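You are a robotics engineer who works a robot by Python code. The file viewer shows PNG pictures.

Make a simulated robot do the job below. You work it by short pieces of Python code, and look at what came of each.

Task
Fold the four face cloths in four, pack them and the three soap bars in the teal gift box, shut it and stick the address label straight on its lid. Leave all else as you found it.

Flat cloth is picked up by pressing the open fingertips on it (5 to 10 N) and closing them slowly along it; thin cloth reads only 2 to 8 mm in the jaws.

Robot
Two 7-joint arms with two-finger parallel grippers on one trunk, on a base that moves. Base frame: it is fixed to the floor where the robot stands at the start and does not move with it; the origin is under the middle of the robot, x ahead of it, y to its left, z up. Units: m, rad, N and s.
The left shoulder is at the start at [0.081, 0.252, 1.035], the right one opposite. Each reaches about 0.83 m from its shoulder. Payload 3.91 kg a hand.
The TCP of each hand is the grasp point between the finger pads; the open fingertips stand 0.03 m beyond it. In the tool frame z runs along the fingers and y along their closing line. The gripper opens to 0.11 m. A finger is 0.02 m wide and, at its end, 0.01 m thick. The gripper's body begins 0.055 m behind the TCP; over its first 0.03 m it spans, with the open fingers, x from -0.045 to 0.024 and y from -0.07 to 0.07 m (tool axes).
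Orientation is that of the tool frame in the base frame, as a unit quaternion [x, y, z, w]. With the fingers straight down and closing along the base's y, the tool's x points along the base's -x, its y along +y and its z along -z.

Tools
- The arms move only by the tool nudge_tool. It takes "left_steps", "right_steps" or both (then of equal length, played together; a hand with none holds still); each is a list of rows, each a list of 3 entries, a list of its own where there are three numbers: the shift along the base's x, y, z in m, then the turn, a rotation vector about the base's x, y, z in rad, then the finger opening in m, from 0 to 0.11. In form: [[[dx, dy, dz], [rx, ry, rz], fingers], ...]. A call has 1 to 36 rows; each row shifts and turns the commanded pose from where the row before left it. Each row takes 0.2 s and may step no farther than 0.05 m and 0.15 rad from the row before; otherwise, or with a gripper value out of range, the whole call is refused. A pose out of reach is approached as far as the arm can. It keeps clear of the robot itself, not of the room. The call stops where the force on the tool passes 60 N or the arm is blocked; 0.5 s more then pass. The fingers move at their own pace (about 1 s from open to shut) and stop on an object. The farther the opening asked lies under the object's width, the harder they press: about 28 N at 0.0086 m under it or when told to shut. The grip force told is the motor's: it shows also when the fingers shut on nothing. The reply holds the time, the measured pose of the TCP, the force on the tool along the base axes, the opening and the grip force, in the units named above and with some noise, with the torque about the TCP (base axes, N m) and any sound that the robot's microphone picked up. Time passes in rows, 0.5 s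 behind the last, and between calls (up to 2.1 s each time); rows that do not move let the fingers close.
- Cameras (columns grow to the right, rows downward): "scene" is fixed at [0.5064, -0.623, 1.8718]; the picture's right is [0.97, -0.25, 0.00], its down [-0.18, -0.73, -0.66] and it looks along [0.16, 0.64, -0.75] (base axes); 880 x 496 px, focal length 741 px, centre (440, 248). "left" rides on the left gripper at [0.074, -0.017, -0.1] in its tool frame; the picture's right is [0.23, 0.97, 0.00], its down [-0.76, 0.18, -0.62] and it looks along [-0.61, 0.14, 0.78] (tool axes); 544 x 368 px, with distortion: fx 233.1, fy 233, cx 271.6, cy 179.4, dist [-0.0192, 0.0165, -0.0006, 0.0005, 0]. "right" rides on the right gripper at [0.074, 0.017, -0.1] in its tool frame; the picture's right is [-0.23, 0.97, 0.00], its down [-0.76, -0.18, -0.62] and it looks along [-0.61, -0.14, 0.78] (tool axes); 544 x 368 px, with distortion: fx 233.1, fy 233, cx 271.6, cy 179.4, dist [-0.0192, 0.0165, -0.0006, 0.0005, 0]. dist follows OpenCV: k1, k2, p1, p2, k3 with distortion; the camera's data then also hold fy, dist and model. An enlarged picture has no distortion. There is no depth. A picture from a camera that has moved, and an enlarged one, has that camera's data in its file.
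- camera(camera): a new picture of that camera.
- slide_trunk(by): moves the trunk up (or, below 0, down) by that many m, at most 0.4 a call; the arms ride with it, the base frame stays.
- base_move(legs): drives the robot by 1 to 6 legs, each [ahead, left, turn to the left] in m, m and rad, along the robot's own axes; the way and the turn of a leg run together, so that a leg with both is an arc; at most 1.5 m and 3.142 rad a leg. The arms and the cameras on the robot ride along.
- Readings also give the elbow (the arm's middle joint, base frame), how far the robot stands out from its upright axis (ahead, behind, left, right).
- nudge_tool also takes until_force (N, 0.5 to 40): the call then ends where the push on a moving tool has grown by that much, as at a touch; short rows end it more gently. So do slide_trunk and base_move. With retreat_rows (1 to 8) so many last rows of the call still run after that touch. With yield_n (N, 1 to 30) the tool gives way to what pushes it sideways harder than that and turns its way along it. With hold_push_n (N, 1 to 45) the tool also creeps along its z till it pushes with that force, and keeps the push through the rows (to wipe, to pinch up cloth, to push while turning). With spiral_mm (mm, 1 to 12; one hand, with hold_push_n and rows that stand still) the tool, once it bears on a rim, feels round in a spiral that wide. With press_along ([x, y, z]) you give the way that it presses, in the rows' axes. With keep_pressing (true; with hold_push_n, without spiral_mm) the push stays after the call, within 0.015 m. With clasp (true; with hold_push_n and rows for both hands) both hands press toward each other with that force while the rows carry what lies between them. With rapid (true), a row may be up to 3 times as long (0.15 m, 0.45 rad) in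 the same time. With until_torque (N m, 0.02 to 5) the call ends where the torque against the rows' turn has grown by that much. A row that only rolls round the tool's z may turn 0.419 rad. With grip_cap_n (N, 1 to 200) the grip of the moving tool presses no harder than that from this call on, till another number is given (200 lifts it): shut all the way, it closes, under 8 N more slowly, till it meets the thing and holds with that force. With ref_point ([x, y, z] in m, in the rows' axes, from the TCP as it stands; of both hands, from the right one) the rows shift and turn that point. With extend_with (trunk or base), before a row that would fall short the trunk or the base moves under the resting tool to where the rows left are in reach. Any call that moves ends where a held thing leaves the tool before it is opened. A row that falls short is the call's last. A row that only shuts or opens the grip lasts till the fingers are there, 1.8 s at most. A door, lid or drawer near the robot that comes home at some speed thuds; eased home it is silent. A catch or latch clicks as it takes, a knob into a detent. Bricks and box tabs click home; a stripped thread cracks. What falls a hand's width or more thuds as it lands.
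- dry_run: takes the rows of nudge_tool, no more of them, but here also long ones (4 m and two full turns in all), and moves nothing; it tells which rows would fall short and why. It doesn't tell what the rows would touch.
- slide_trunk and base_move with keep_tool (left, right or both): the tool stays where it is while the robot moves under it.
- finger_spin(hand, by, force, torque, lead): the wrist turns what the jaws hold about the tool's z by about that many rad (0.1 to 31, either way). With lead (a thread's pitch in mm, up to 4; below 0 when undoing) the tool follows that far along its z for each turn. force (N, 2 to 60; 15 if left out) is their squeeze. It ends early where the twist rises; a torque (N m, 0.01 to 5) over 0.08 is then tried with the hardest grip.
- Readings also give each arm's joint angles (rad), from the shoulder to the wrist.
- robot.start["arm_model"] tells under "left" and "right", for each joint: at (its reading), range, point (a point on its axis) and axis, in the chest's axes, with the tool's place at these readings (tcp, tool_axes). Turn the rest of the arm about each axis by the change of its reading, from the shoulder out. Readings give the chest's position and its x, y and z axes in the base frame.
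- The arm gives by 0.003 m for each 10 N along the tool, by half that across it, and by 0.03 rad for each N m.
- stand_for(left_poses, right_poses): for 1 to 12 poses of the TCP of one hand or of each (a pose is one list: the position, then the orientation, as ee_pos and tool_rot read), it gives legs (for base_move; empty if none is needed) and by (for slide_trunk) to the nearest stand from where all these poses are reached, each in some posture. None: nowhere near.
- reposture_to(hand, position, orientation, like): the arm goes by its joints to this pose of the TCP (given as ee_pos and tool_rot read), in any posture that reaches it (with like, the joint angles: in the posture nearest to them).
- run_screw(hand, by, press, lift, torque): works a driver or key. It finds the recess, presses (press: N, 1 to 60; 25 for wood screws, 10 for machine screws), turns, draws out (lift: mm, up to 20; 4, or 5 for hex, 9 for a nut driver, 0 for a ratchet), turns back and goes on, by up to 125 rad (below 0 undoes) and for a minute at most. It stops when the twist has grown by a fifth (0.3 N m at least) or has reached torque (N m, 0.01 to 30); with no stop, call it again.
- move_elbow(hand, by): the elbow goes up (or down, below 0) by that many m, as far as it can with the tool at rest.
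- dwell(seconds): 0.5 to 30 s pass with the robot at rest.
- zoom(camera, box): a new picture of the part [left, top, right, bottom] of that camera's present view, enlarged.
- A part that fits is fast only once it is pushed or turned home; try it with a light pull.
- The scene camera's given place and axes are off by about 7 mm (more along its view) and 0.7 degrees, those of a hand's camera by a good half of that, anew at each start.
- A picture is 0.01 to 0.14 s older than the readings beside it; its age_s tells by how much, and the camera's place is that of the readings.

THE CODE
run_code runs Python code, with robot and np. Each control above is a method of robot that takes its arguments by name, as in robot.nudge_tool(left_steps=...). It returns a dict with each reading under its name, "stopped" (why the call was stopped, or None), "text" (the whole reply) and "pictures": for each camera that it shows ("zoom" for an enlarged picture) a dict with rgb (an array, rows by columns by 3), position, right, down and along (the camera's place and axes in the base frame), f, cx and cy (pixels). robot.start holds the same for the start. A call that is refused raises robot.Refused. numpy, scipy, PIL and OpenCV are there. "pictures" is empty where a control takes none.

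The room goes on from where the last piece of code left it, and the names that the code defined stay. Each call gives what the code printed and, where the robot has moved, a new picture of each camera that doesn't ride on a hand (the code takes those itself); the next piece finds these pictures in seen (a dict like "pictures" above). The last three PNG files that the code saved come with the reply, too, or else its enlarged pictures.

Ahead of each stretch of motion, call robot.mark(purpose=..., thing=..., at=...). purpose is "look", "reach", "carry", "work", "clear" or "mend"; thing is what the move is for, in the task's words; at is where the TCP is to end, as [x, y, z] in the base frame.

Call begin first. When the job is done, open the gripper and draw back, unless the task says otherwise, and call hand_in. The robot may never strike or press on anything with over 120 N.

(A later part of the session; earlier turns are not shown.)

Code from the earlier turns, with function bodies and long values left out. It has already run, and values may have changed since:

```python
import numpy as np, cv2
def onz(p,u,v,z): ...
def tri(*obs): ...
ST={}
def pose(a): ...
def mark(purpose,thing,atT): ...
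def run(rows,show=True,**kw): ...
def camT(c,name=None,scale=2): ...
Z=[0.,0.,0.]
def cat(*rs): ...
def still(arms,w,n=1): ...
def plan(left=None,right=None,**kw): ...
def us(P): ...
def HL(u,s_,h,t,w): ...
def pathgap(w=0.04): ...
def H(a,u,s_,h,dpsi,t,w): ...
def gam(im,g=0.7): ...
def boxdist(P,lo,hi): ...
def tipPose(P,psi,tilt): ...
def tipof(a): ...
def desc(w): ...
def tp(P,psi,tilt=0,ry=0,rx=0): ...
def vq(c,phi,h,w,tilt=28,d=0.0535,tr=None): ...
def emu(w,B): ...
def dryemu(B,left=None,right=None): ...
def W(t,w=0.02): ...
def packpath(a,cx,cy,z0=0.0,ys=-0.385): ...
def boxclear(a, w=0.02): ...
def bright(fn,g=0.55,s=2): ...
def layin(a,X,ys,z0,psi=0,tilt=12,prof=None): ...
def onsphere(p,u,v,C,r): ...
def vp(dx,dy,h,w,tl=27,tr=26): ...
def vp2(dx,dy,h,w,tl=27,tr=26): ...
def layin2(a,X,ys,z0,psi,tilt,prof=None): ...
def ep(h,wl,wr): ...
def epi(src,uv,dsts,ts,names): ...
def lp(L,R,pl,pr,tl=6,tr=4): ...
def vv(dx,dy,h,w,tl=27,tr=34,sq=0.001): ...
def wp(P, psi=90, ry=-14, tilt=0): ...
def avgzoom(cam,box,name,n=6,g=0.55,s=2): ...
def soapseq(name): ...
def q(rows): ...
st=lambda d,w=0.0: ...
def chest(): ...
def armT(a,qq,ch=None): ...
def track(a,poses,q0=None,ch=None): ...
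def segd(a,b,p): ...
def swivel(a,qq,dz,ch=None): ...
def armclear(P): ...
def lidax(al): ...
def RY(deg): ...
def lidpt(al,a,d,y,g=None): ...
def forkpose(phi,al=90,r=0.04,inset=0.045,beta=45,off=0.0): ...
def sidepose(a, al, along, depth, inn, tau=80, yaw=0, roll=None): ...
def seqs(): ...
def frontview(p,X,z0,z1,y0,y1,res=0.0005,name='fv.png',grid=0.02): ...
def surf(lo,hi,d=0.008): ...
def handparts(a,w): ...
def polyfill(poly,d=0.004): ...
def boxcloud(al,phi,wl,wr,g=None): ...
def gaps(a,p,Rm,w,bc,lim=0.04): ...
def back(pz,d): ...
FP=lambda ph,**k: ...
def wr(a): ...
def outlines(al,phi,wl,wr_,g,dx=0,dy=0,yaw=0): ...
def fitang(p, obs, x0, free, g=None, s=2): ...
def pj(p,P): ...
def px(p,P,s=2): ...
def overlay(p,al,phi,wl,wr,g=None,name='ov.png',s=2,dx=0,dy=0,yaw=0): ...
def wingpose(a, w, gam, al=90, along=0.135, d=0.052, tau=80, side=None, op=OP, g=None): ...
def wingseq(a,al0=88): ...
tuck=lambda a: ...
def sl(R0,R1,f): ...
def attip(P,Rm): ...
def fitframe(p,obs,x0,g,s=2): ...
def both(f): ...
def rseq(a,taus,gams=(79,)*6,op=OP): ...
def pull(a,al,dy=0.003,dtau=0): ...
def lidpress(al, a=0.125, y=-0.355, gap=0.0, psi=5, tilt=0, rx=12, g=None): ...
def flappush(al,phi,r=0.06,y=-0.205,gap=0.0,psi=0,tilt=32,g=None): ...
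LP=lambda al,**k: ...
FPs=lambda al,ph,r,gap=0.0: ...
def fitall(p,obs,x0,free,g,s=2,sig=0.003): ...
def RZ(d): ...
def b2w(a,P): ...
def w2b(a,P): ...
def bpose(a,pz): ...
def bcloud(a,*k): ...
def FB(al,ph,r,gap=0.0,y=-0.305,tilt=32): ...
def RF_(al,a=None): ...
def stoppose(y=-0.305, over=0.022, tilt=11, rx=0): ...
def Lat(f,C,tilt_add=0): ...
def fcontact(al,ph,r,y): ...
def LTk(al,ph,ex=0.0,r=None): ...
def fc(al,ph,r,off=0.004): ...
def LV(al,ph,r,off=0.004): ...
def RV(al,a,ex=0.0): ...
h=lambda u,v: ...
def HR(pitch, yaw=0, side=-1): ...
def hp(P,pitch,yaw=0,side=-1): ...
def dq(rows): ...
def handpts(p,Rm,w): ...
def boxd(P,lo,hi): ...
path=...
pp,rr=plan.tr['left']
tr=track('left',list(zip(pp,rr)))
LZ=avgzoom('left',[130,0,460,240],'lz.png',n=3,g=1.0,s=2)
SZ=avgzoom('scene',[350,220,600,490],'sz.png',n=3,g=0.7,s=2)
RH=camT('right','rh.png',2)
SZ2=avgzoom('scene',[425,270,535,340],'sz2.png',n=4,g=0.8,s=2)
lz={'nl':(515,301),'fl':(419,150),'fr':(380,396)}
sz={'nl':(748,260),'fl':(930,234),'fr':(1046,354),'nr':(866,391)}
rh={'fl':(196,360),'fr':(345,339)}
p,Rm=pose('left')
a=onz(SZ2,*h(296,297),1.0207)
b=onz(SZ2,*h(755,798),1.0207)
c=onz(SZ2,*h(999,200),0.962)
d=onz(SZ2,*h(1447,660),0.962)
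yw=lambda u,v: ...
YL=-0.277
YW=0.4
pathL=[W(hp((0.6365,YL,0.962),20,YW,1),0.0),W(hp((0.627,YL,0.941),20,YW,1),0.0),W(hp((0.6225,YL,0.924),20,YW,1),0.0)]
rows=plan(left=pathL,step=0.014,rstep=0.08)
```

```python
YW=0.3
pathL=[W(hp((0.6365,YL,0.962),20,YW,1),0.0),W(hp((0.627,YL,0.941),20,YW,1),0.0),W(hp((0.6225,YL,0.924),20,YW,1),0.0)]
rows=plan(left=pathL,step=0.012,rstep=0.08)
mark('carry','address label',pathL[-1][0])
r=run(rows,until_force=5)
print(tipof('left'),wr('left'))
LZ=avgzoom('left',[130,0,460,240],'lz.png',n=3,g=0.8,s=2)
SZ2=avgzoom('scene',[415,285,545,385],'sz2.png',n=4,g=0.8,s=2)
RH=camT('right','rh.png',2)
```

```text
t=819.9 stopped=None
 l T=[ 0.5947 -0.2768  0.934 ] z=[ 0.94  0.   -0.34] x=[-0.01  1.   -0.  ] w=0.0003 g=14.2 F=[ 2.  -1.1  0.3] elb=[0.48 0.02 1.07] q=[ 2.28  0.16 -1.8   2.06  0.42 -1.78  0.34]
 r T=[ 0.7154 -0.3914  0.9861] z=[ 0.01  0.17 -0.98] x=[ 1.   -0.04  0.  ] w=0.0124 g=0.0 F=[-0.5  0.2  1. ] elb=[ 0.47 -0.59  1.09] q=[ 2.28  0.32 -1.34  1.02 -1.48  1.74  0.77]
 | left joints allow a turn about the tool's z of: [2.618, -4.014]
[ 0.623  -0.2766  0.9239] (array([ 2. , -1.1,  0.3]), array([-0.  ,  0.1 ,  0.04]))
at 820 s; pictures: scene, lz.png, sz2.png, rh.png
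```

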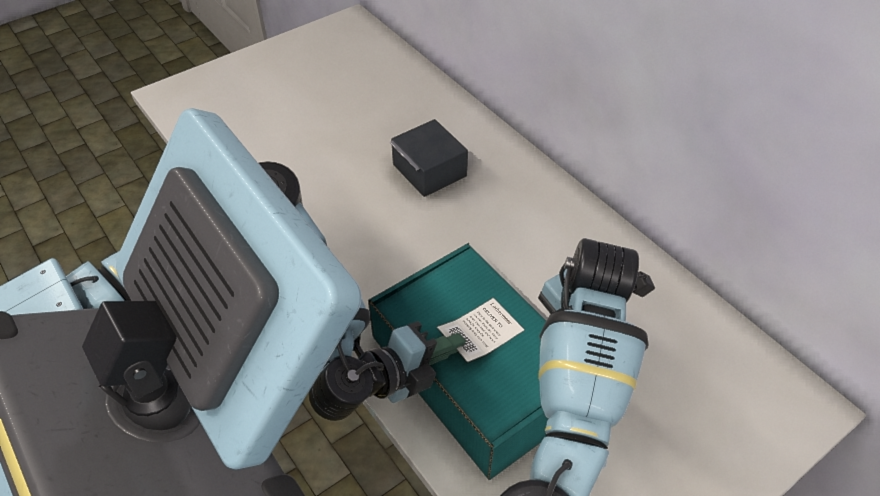

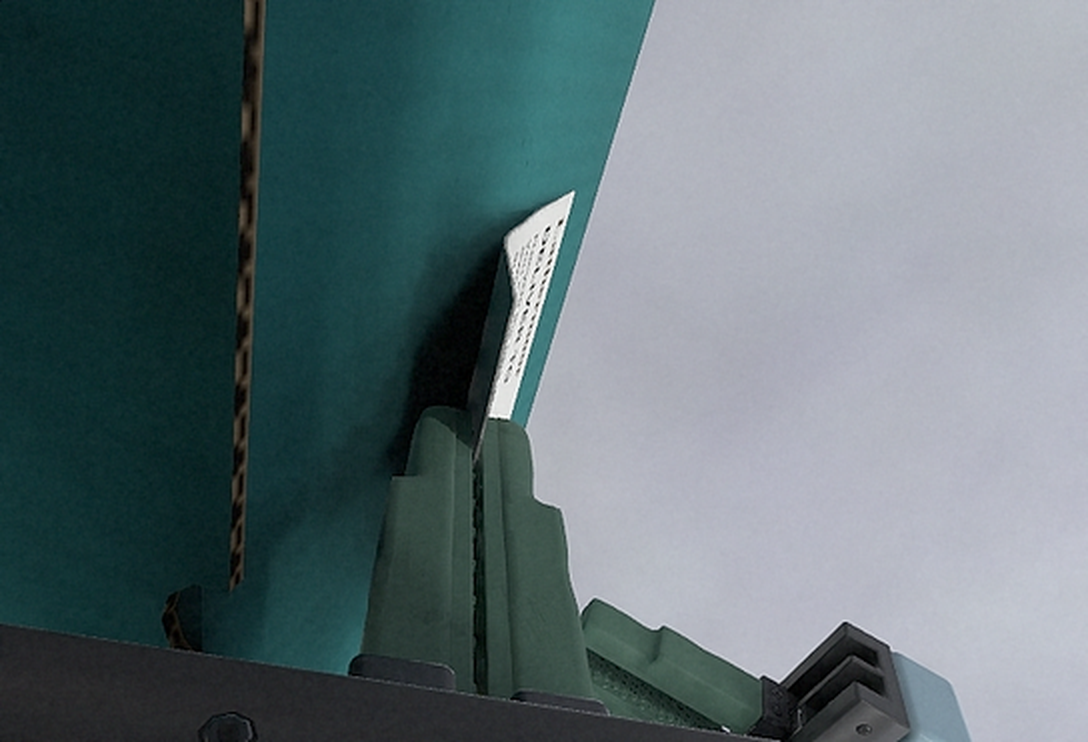

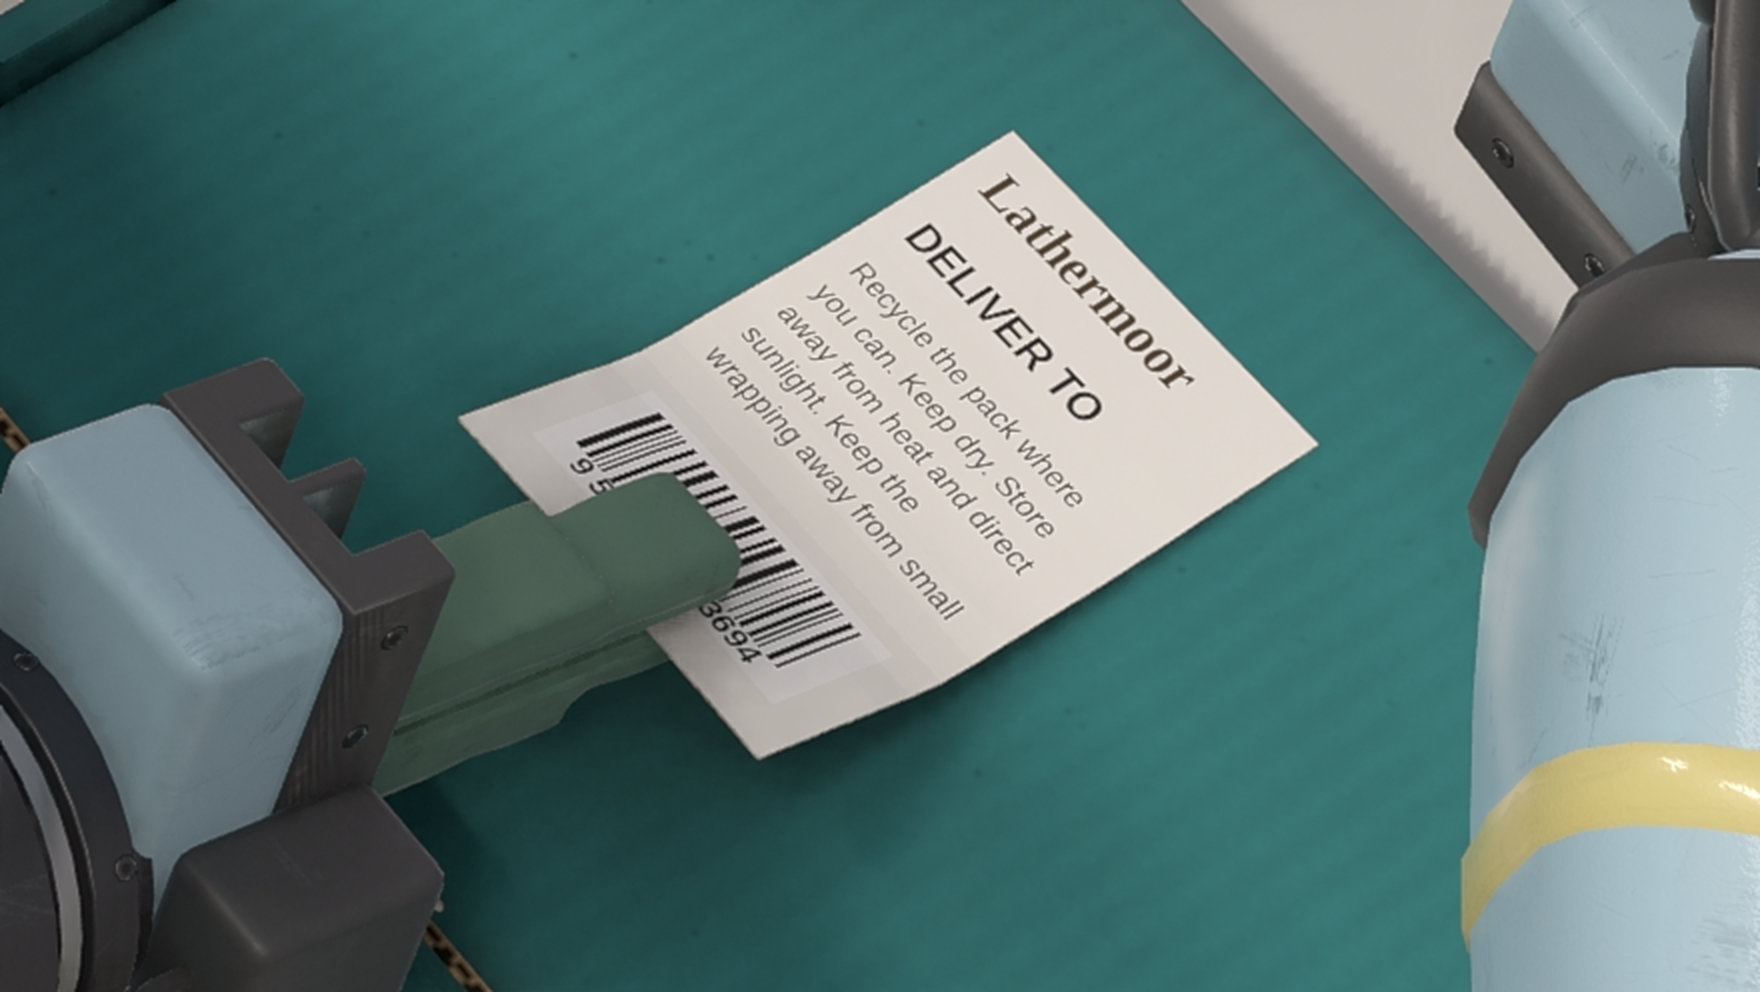

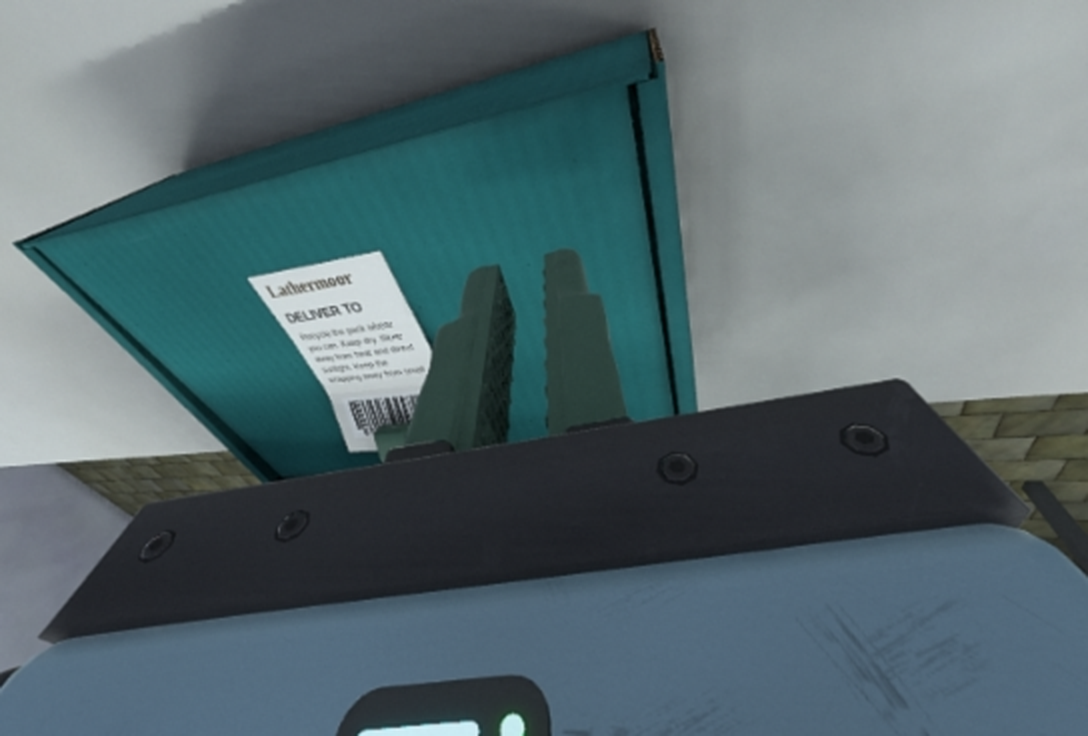

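```python
lz={'nl':(515,301),'fl':(575,191)}
sz={'nl':(459,417),'fl':(1013,130),'fr':(1318,444),'nr':(758,759),'hl':(660,344),'hr':(945,683)}
rh={'fl':(248,277),'fr':(380,251),'nl':(347,451)}
for k in ('nl','fl'): print(k,'L+S',*tri((LZ,*h(*lz[k])),(SZ2,*h(*sz[k]))))
for k in rh: print(k,'R+S',*tri((RH,*h(*rh[k])),(SZ2,*h(*sz[k]))))
c=onz(SZ2,*h(*sz['fl']),0.909);d=onz(SZ2,*h(*sz['fr']),0.909);a=onz(SZ2,*h(*sz['nl']),0.930);b=onz(SZ2,*h(*sz['nr']),0.930)
print(c,d,yw(c,d)-90,a,b,yw(a,b)-90)
c=onz(RH,*h(*rh['fl']),0.909);d=onz(RH,*h(*rh['fr']),0.909);print(c,d,yw(c,d)-90, 'box back',yw(onz(RH,*h(14,243),0.909),onz(RH,*h(664,62),0.909))-90)
print(wr('right'))
```

```text
nl L+S [ 0.6074 -0.2377  0.9296] [0.0004, 0.0004]
fl L+S [ 0.7189 -0.2375  0.9148] [0.0006, 0.0006]
fl R+S [ 0.7197 -0.2363  0.9139] [0.0001, 0.0001]
fr R+S [ 0.7199 -0.3119  0.9144] [0.0007, 0.0007]
nl R+S [ 0.6091 -0.2349  0.928 ] [0.0014, 0.0014]
[ 0.7222 -0.2337  0.909 ] [ 0.7223 -0.3101  0.909 ] 0.09999999999999432 [ 0.6075 -0.2376  0.93  ] [ 0.6073 -0.3137  0.93  ] -0.1599999999999966
[ 0.7178 -0.2305  0.909 ] [ 0.7178 -0.3071  0.909 ] 0.0 box back 0.25
(array([-0.5,  0.2,  1. ]), array([-0.02, -0.05, -0.02]))
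at 820 s; pictures: none, as the robot has not moved
```

```python
YR=-0.272
pr=[W(tp((0.704,-0.31,0.945),0,4,0,3),0.03),W(tp((0.700,YR,0.923),0,4),0.036)]
rows=plan(right=pr,step=0.03,rstep=0.08); print(len(rows['right_steps']),q(rows))
mark('work','address label',tp((0.700,YR,0.908),0,4)[0])
r=run(rows,show=False)
f0=wr('right')[0]; print(tipof('right'),f0)
r=run({'right_steps':[st((0,0,-0.003),0.036)]*8},until_force=6)
print(tipof('right'),wr('right'),wr('left'))
RH=camT('right','rh.png',2)
LZ=avgzoom('left',[130,0,460,240],'lz.png',n=3,g=0.8,s=2)
```

```text
6 every row is in reach
[ 0.7005 -0.2718  0.9224] [-0.5  0.1  0.9]
t=823.6 stopped=stopped in row 8 (right hand): the force on the tool changed by as much as was asked; the commanded pose now lies on the row's line, as far along as the tool got
 l T=[ 0.5944 -0.2762  0.9339] z=[ 0.94  0.01 -0.34] x=[-0.01  1.   -0.  ] w=0.0003 g=13.6 F=[ 1.  -0.1  0.3] elb=[0.48 0.02 1.07] q=[ 2.28  0.16 -1.8   2.06  0.42 -1.78  0.35]
 r T=[ 0.6981 -0.2716  0.9377] z=[ 0.07  0.   -1.  ] x=[ 1.   -0.    0.07] w=0.0343 g=0.0 F=[-0.  -0.3  1.8] elb=[ 0.48 -0.5   1.08] q=[ 2.26  0.04 -1.45  0.96 -1.61  1.69  0.92]
 | right joints allow a turn about the tool's z of: [2.094, -3.84] | stopped in row 8 (right hand): the force on the tool changed by as much as was asked; the commanded pose now lies on the row's line, as far along as the tool got
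[ 0.7001 -0.2715  0.9078] (array([-0. , -0.3,  1.8]), array([ 0.04,  0.  , -0.01])) (array([ 1. , -0.1,  0.3]), array([-0.04,  0.11,  0.02]))
at 824 s; pictures: scene, rh.png, lz.png
```

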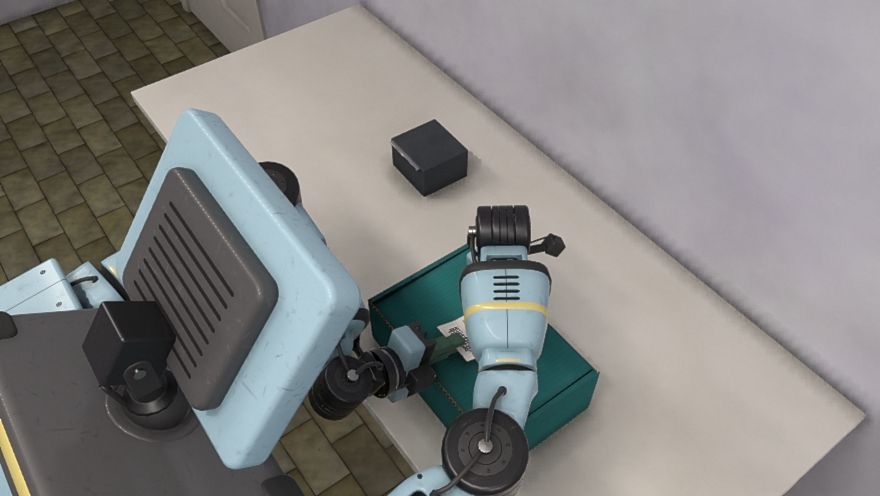

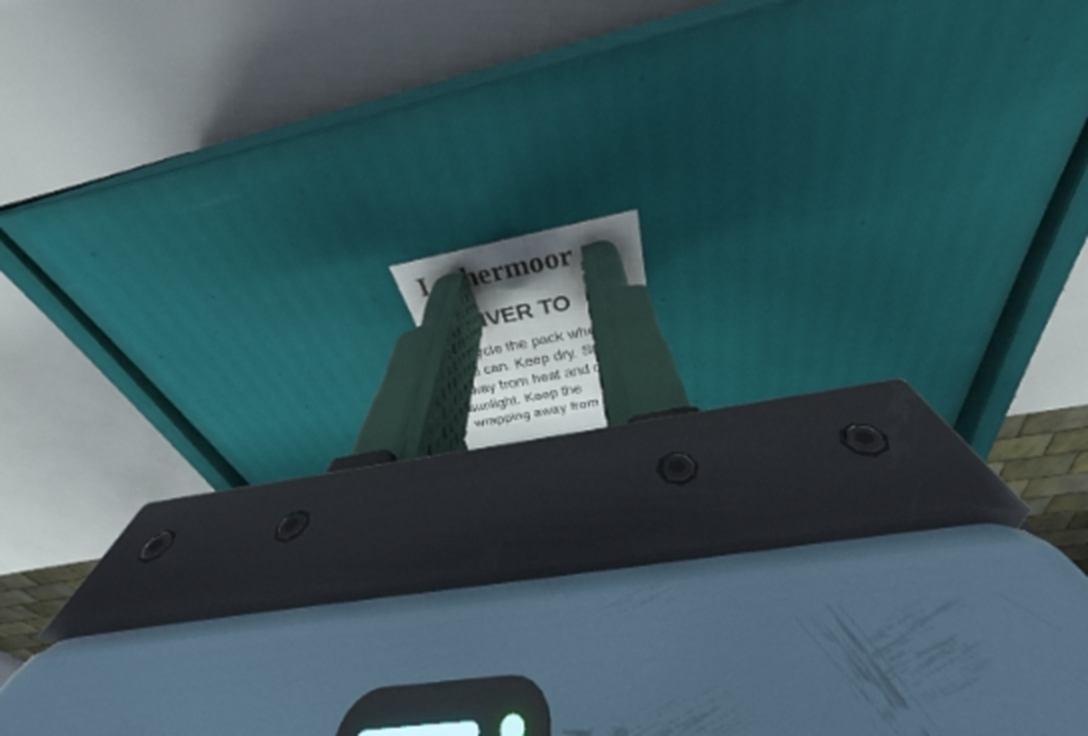

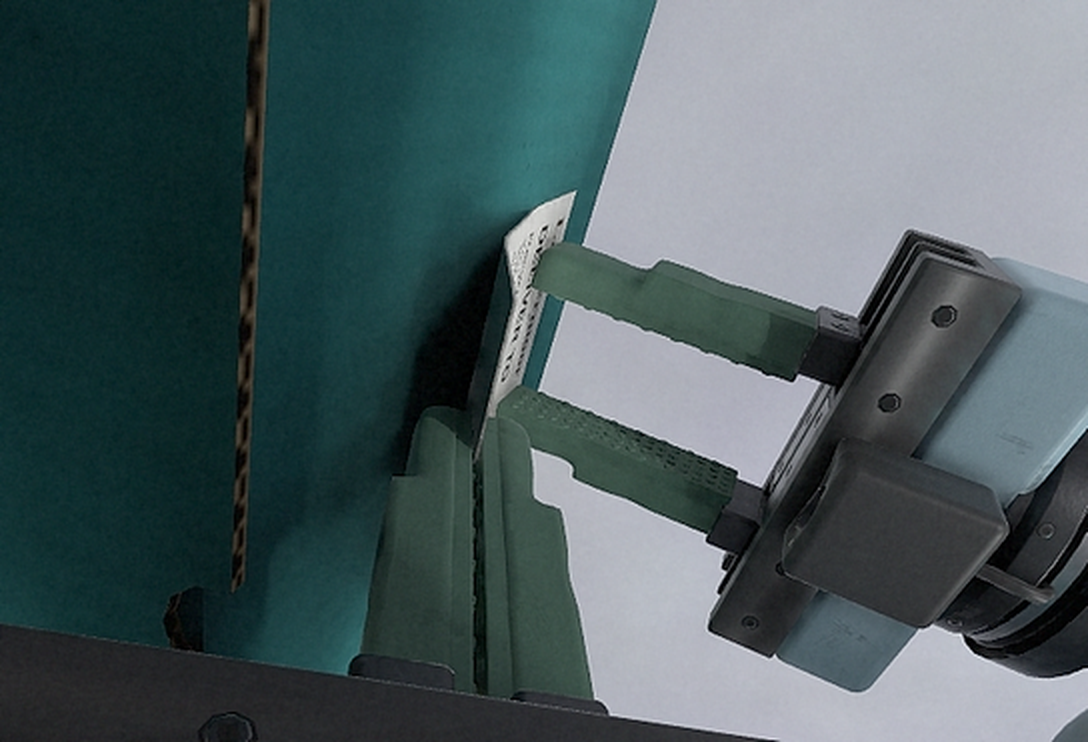

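```python
pl=[W(hp((0.6225,YL,0.927),20,YW,1),0.012),W(hp((0.594,YL,0.9345),22,YW,1),0.012),W(hp((0.575,YL+0.035,0.965),35,-8,1),0.012),W(hp((0.575,-0.10,1.0),50,-20,1),0.02)]
print(q(plan(left=pl,step=0.03)))
r=run(still(['right'],0.036,6),hold_push_n=8,keep_pressing=True)
print(tipof('right'),wr('right'))
mark('clear','address label',pl[1][0])
rows=cat({'left_steps':[st((0,0,0.003),0.012),st((0,0,0),0.012),st((0,0,0),0.012)]},{'left_steps':[st((-0.0095,0,0.0025),0.012)]*3}) 
print(rows)
r=run(rows,grip_cap_n=200)
print(tipof('left'),wr('left'),tipof('right'),wr('right'))
RH=camT('right','rh.png',2)
LZ=avgzoom('left',[130,0,460,240],'lz.png',n=3,g=0.8,s=2)
```

```text
every row is in reach
t=825.0 stopped=None
 l T=[ 0.5944 -0.2762  0.9341] z=[ 0.94  0.01 -0.34] x=[-0.01  1.   -0.  ] w=0.0003 g=14.3 F=[2.2 0.4 0.2] elb=[0.48 0.02 1.07] q=[ 2.27  0.16 -1.8   2.06  0.42 -1.78  0.35]
 r T=[ 0.698  -0.2715  0.9376] z=[ 0.07  0.   -1.  ] x=[ 1.   -0.    0.07] w=0.0343 g=0.0 F=[ 0.6 -0.6  8.8] elb=[ 0.48 -0.5   1.08] q=[ 2.26  0.04 -1.45  0.96 -1.61  1.69  0.92]
 | right joints allow a turn about the tool's z of: [2.094, -3.84]
[ 0.7001 -0.2714  0.9077] (array([ 0.6, -0.6,  8.8]), array([0.02, 0.03, 0.02]))
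{'left_steps': [[[0.0, 0.0, 0.0029999999999999996], [0.0, 0.0, 0.0], 0.012], [[0.0, 0.0, 0.0], [0.0, 0.0, 0.0], 0.012], [[0.0, 0.0, 0.0], [0.0, 0.0, 0.0], 0.012], [[-0.008795450724630555, -0.0035902710970894406, 0.0024999999999999996], [0.0, 0.0, 0.0], 0.012], [[-0.008795450724630555, -0.0035902710970894406, 0.0024999999999999996], [0.0, 0.0, 0.0], 0.012], [[-0.008795450724630555, -0.0035902710970894406, 0.0024999999999999996], [0.0, 0.0, 0.0], 0.012]]}
t=826.7 stopped=None
 l T=[ 0.5655 -0.2766  0.9453] z=[ 0.94  0.01 -0.34] x=[-0.01  1.   -0.  ] w=0.0124 g=0.0 F=[ 0.6 -0.1  0.5] elb=[0.48 0.01 1.07] q=[ 2.28  0.14 -1.77  2.14  0.45 -1.88  0.36]
 r T=[ 0.698  -0.2715  0.9376] z=[ 0.07  0.   -1.  ] x=[ 1.   -0.    0.07] w=0.0343 g=0.0 F=[ 0.7 -0.2  8.6] elb=[ 0.48 -0.5   1.08] q=[ 2.26  0.04 -1.45  0.96 -1.61  1.69  0.92]
 | left joints allow a turn about the tool's z of: [3.84, -4.014]
[ 0.5938 -0.2764  0.9352] (array([ 0.6, -0.1,  0.5]), array([-0.01,  0.12,  0.  ])) [ 0.7001 -0.2715  0.9077] (array([ 0.7, -0.2,  8.6]), array([0.02, 0.03, 0.01]))
at 827 s; pictures: scene, rh.png, lz.png
```

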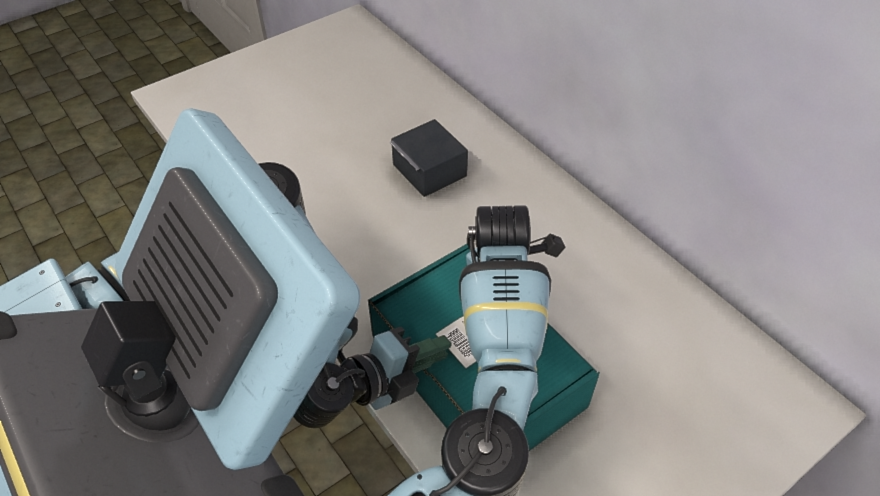

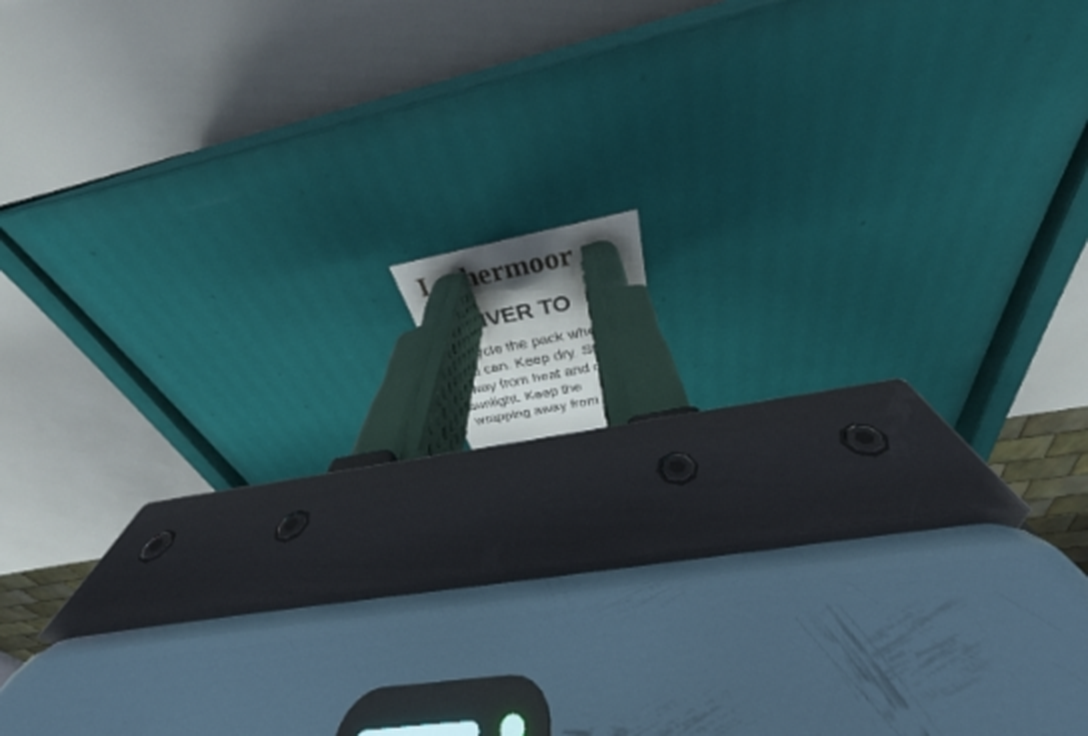

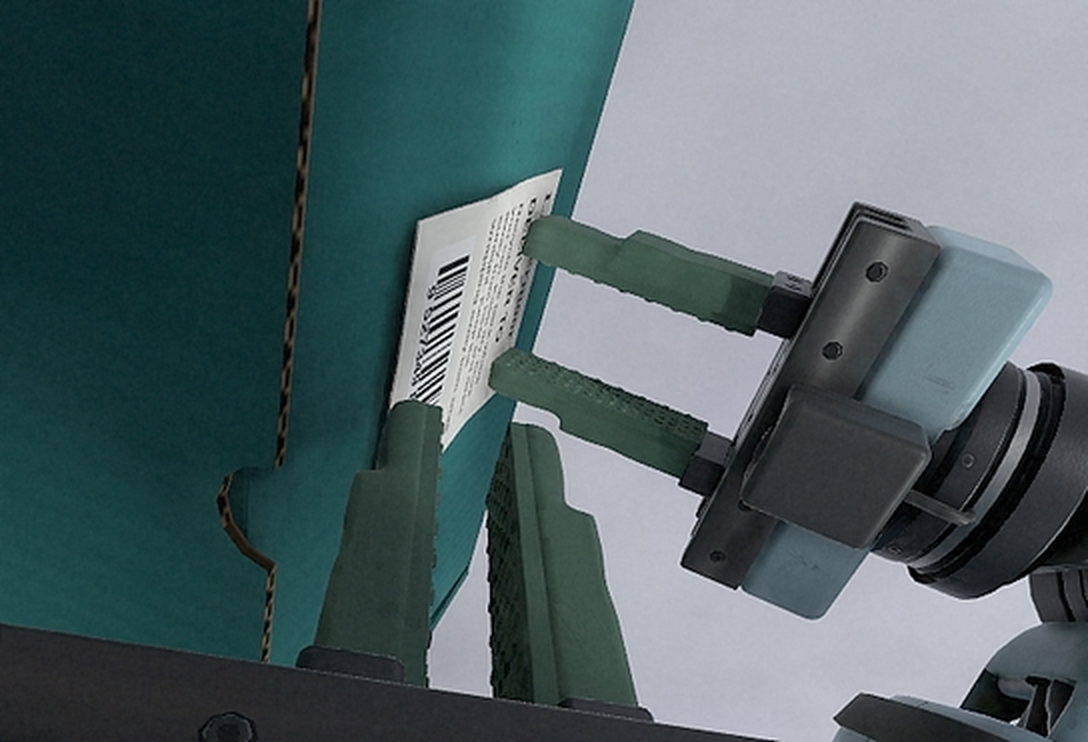

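```python
pl=[W(hp((0.588,YL+0.035,0.962),28,-5,1),0.025),W(hp((0.58,-0.12,0.995),38,-18,1),0.06),W(hp((0.575,-0.04,1.0),42,-25,1),0.08)]
rows=plan(left=pl,step=0.035,rstep=0.1); print(len(rows['left_steps']),q(rows))
pp,rr=plan.tr['left']
print([round(boxd(handpts(p,Rm,rw[2]),(0.555,-0.44,0.8),(0.765,-0.113,0.913)),3) for p,Rm,rw in zip(pp[1:],rr[1:],rows['left_steps'])])
assert 'every row' in q(rows)
mark('clear','address label',pl[-1][0])
r=run(rows)
mark('work','address label',tp((0.618,YR,0.906),0,4)[0])
r=run({'right_steps':[st((-0.006,0,0),0.036)]*6},hold_push_n=7,keep_pressing=True)
print(tipof('right'),wr('right'))
RH=camT('right','rh.png',2)
LH=camT('left','lh.png',2)
```

```text
9 every row is in reach
[np.float64(0.016), np.float64(0.027), np.float64(0.035), np.float64(0.043), np.float64(0.048), np.float64(0.05), np.float64(0.057), np.float64(0.079), np.float64(0.094)]
t=829.0 stopped=None
 l T=[ 0.5545 -0.0301  1.0203] z=[ 0.67 -0.32 -0.67] x=[0.43 0.9  0.  ] w=0.0805 g=0.1 F=[ 0.5 -1.1  0.3] elb=[0.28 0.29 1.08] q=[ 2.42  1.22 -1.45  2.35  1.33 -1.14 -0.78]
 r T=[ 0.698  -0.2715  0.9376] z=[ 0.07  0.   -1.  ] x=[ 1.   -0.    0.07] w=0.0343 g=0.1 F=[ 0.7 -0.3  8.6] elb=[ 0.48 -0.5   1.08] q=[ 2.26  0.04 -1.45  0.96 -1.61  1.69  0.92]
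 | left joints allow a turn about the tool's z of: [2.269, -3.84]
t=830.6 stopped=None
 l T=[ 0.5553 -0.0307  1.0193] z=[ 0.67 -0.31 -0.67] x=[0.43 0.9  0.  ] w=0.0805 g=0.0 F=[ 0.1 -1.2  0.2] elb=[0.28 0.29 1.08] q=[ 2.42  1.22 -1.45  2.35  1.32 -1.14 -0.78]
 r T=[ 0.6628 -0.2721  0.9372] z=[ 0.07  0.   -1.  ] x=[ 1.   -0.    0.07] w=0.0343 g=0.0 F=[ 3.8 -0.   8.5] elb=[ 0.48 -0.53  1.07] q=[ 2.25  0.13 -1.44  1.19 -1.6   1.7   1.07]
 | right joints allow a turn about the tool's z of: [1.92, -4.014]
[ 0.6649 -0.272   0.9073] (array([ 3.8, -0. ,  8.5]), array([-0.07, -0.11,  0.04]))
at 831 s; pictures: scene, rh.png, lh.png
```

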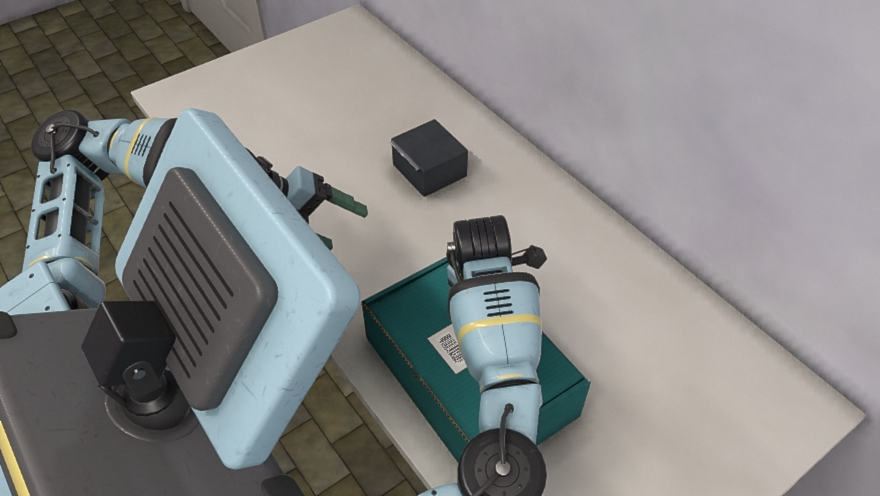

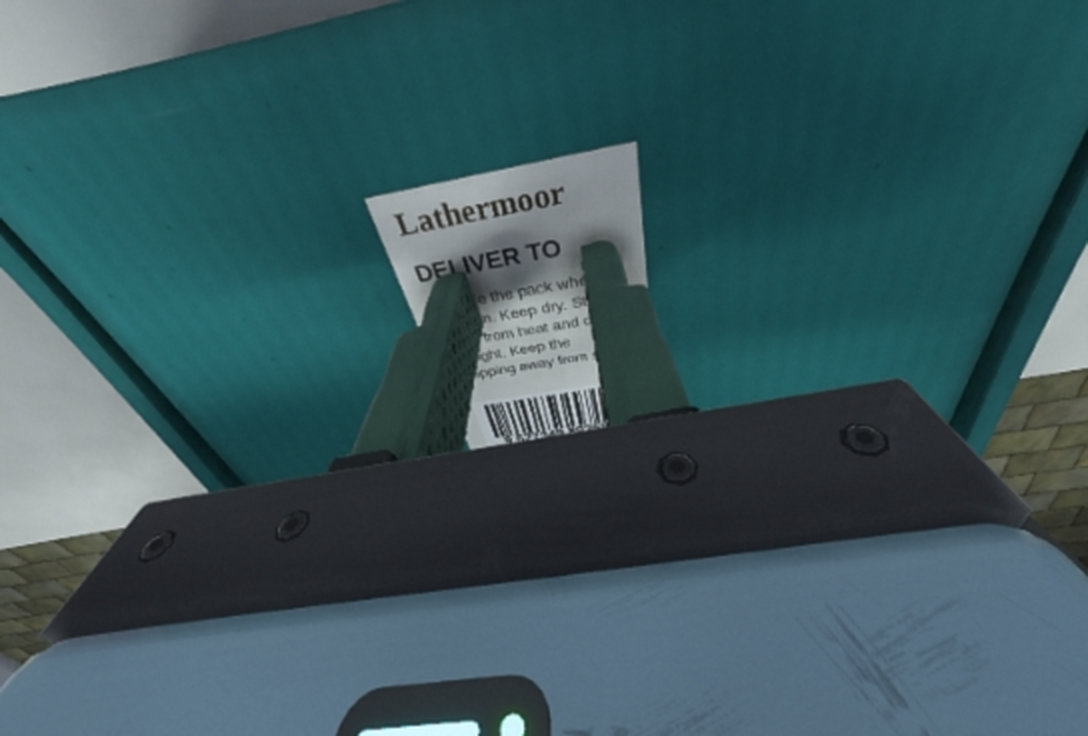

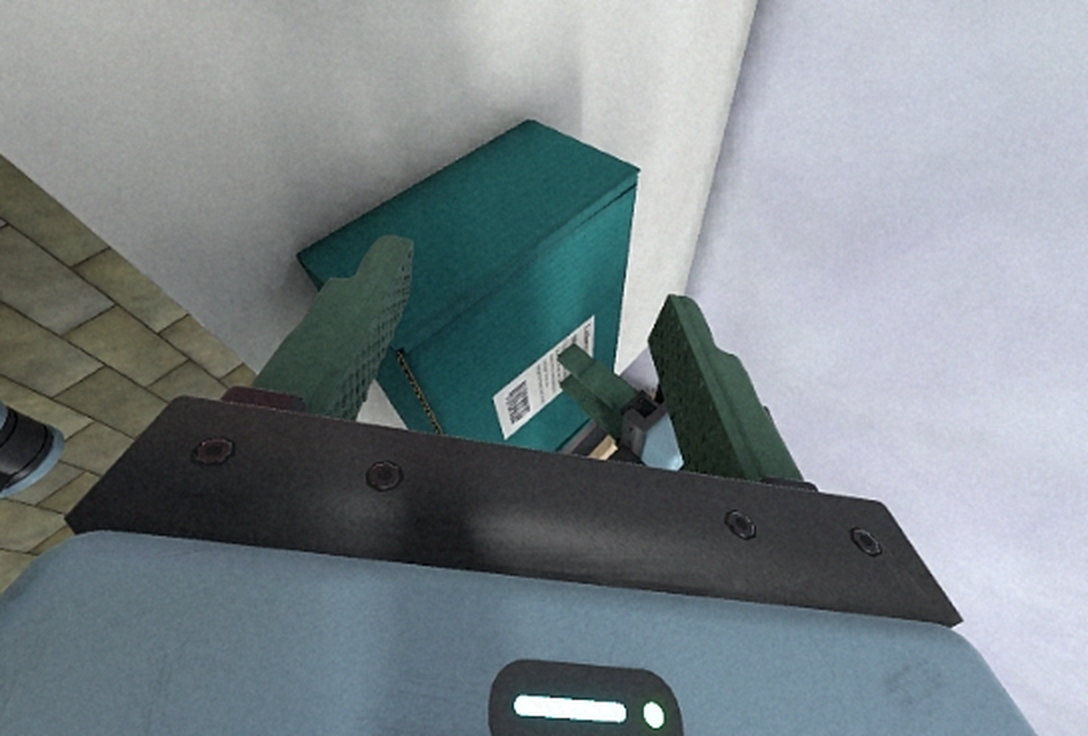

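```python
c=onz(RH,*h(365,198),0.908);d=onz(RH,*h(636,141),0.908);print('far edge (right frame)',c,d,yw(c,d)-90)
S=camT('scene')
SZ=avgzoom('scene',[350,220,600,490],'sz.png',n=3,g=0.7,s=2)
```

```text
far edge (right frame) [ 0.7019 -0.233   0.908 ] [ 0.6995 -0.3095  0.908 ] -1.769999999999996
at 831 s; pictures: sz.png
```

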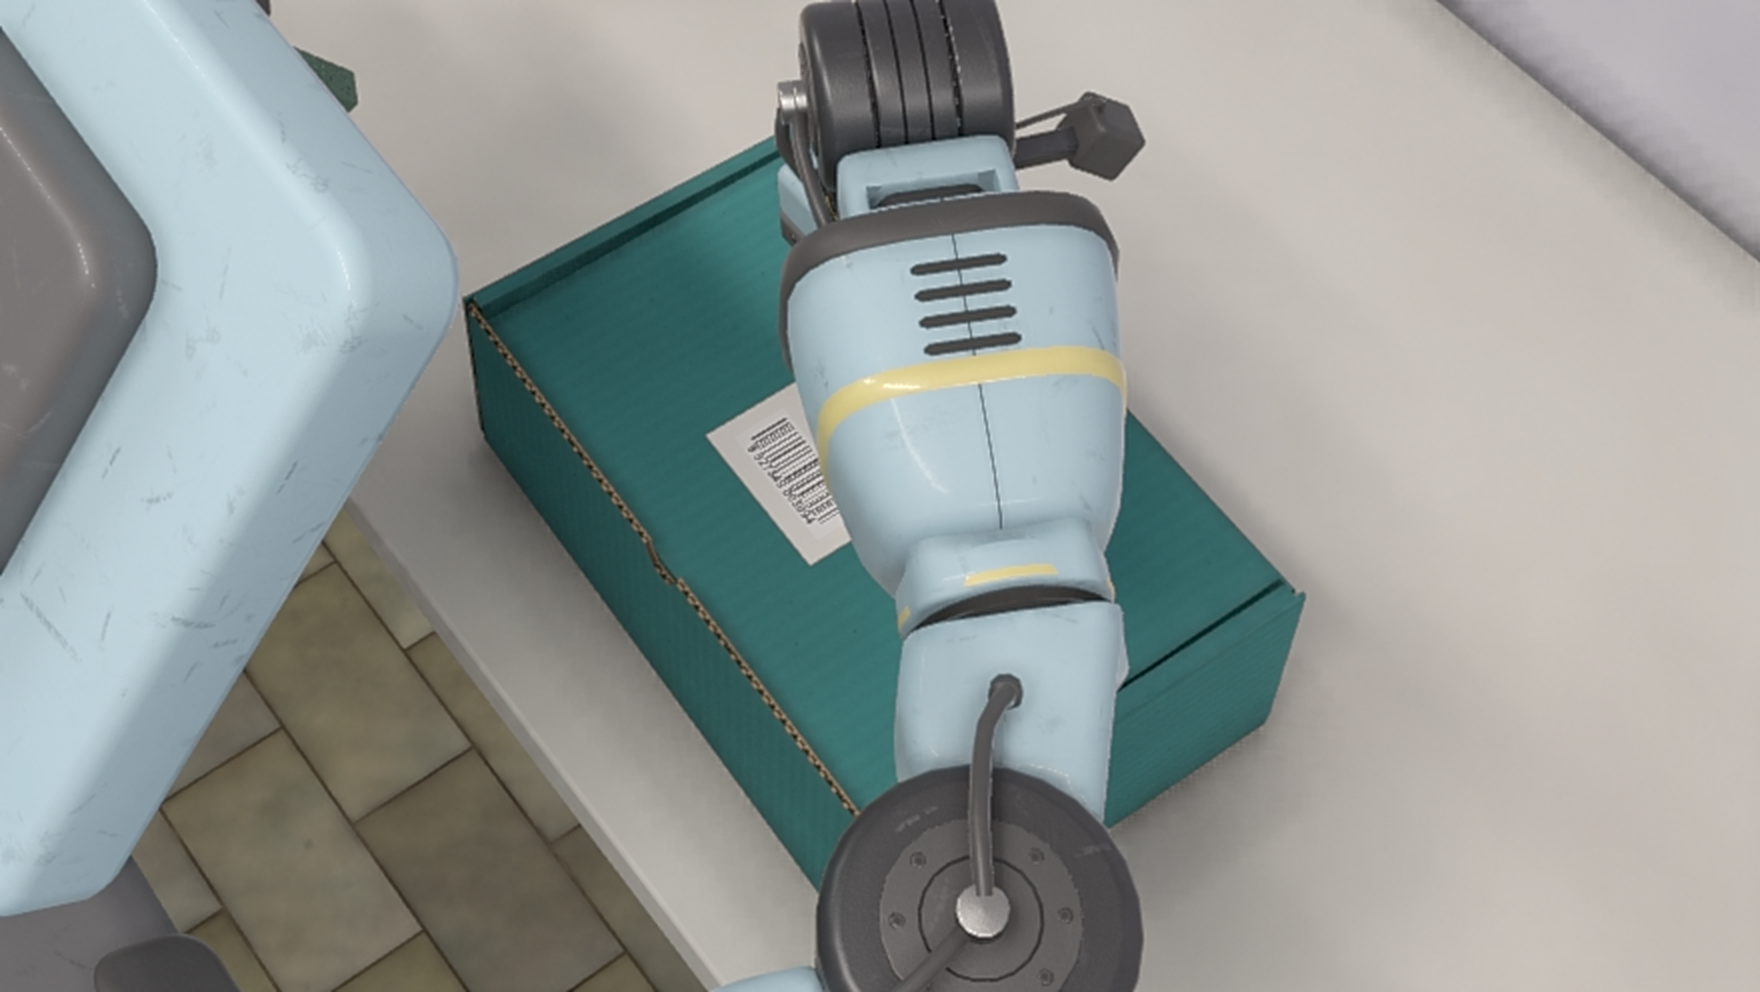

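```python
def dab(X,Y,z):
    t0=tipof('right')
    pr=[W(tp((t0[0]-0.004,t0[1],t0[2]+0.007),-1.8,2),0.022),W(tp((X+0.006,Y,z+0.007),-1.8,1.5),0.014),W(tp((X,Y,z+0.0005),-1.8,1.5),0.014)]
    rows=plan(right=pr,step=0.012,rstep=0.08); assert 'every row' in q(rows)
    mark('work','address label',pr[-1][0])
    r=run(rows,show=False,grip_cap_n=200); print(len(rows['right_steps']),'landed',tipof('right'),wr('right')[0],ST['right_gripper_width'])
    ws=[0.014]*4+[0.022,0.030,0.038,0.046,0.052,0.052,0.052]
    r=run({'right_steps':[[Z,Z,w] for w in ws]},hold_push_n=10)
    print(tipof('right'),wr('right'))
dab(0.644,-0.2695,0.9070)
RH=camT('right','rh.png',2)
```

```text
4 landed [ 0.6436 -0.2698  0.9077] [-0.3  0.   1. ] 0.0143
t=835.2 stopped=None
 l T=[ 0.5549 -0.0309  1.0195] z=[ 0.67 -0.31 -0.67] x=[0.43 0.9  0.  ] w=0.0805 g=0.1 F=[ 0.5 -1.2  0. ] elb=[0.28 0.29 1.08] q=[ 2.42  1.22 -1.45  2.35  1.32 -1.14 -0.78]
 r T=[ 0.6428 -0.2704  0.9362] z=[ 0.03  0.01 -1.  ] x=[ 1.   -0.03  0.03] w=0.0516 g=0.0 F=[-0.  -2.2  9.7] elb=[ 0.48 -0.53  1.07] q=[ 2.24  0.14 -1.43  1.26 -1.56  1.72  1.15]
 | right joints allow a turn about the tool's z of: [1.745, -4.014]
[ 0.6438 -0.2702  0.9062] (array([-0. , -2.2,  9.7]), array([ 0.23, -0.17, -0.03]))
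at 835 s; pictures: scene, rh.png
```

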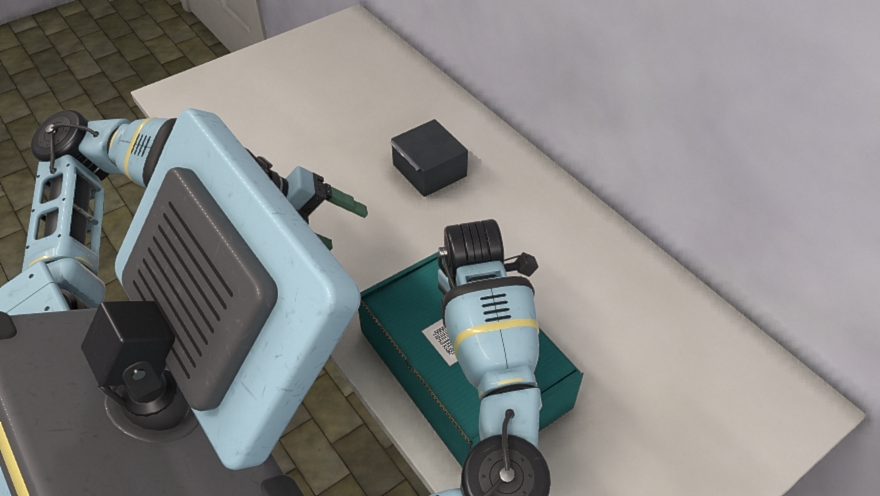

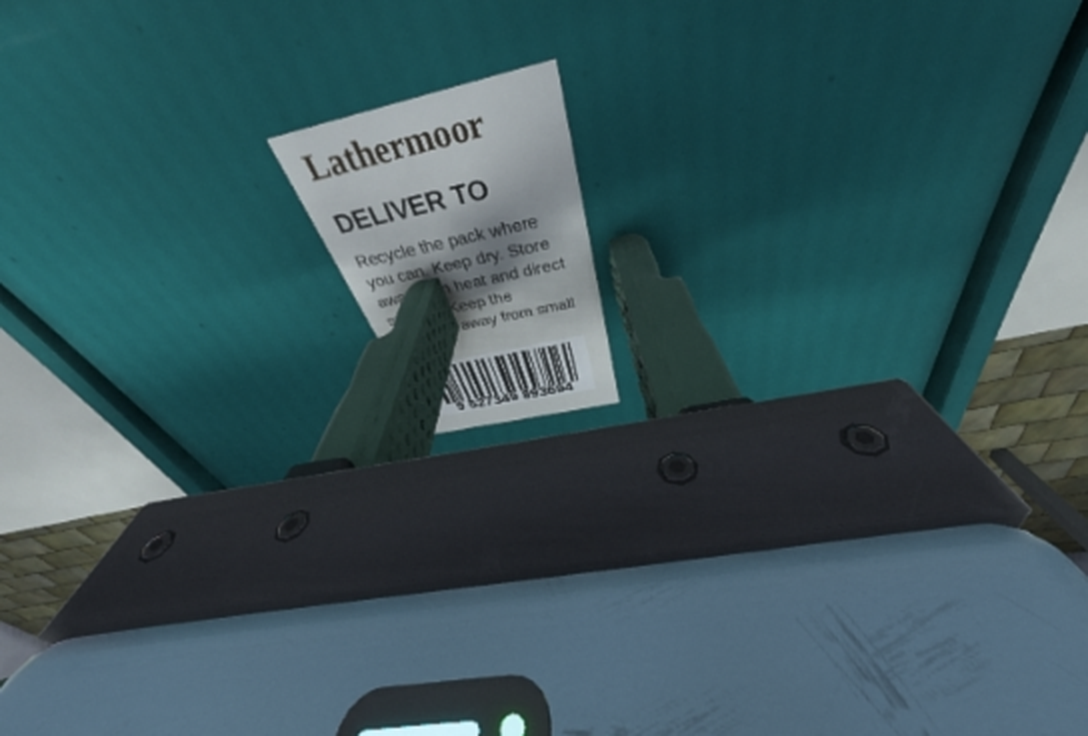

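```python
c=onz(RH,*h(267,138),0.9075);d=onz(RH,*h(556,59),0.9075);b=onz(RH,*h(620,402),0.905)
print(c,d,b,yw(c,d)-90,yw(d,b),np.linalg.norm(d-b),np.linalg.norm(c-d))
RZ_=avgzoom('right',[110,10,350,240],'rz.png',n=4,g=0.8,s=2)
LZ=avgzoom('left',[220,130,340,240],'lz.png',n=4,g=0.8,s=2)
```

```text
[ 0.7027 -0.2155  0.9075] [ 0.7003 -0.2925  0.9075] [ 0.5869 -0.2896  0.905 ] -1.8100000000000023 -1.51 0.1134732655487758 0.07704262782158851
at 835 s; pictures: rz.png, lz.png
```

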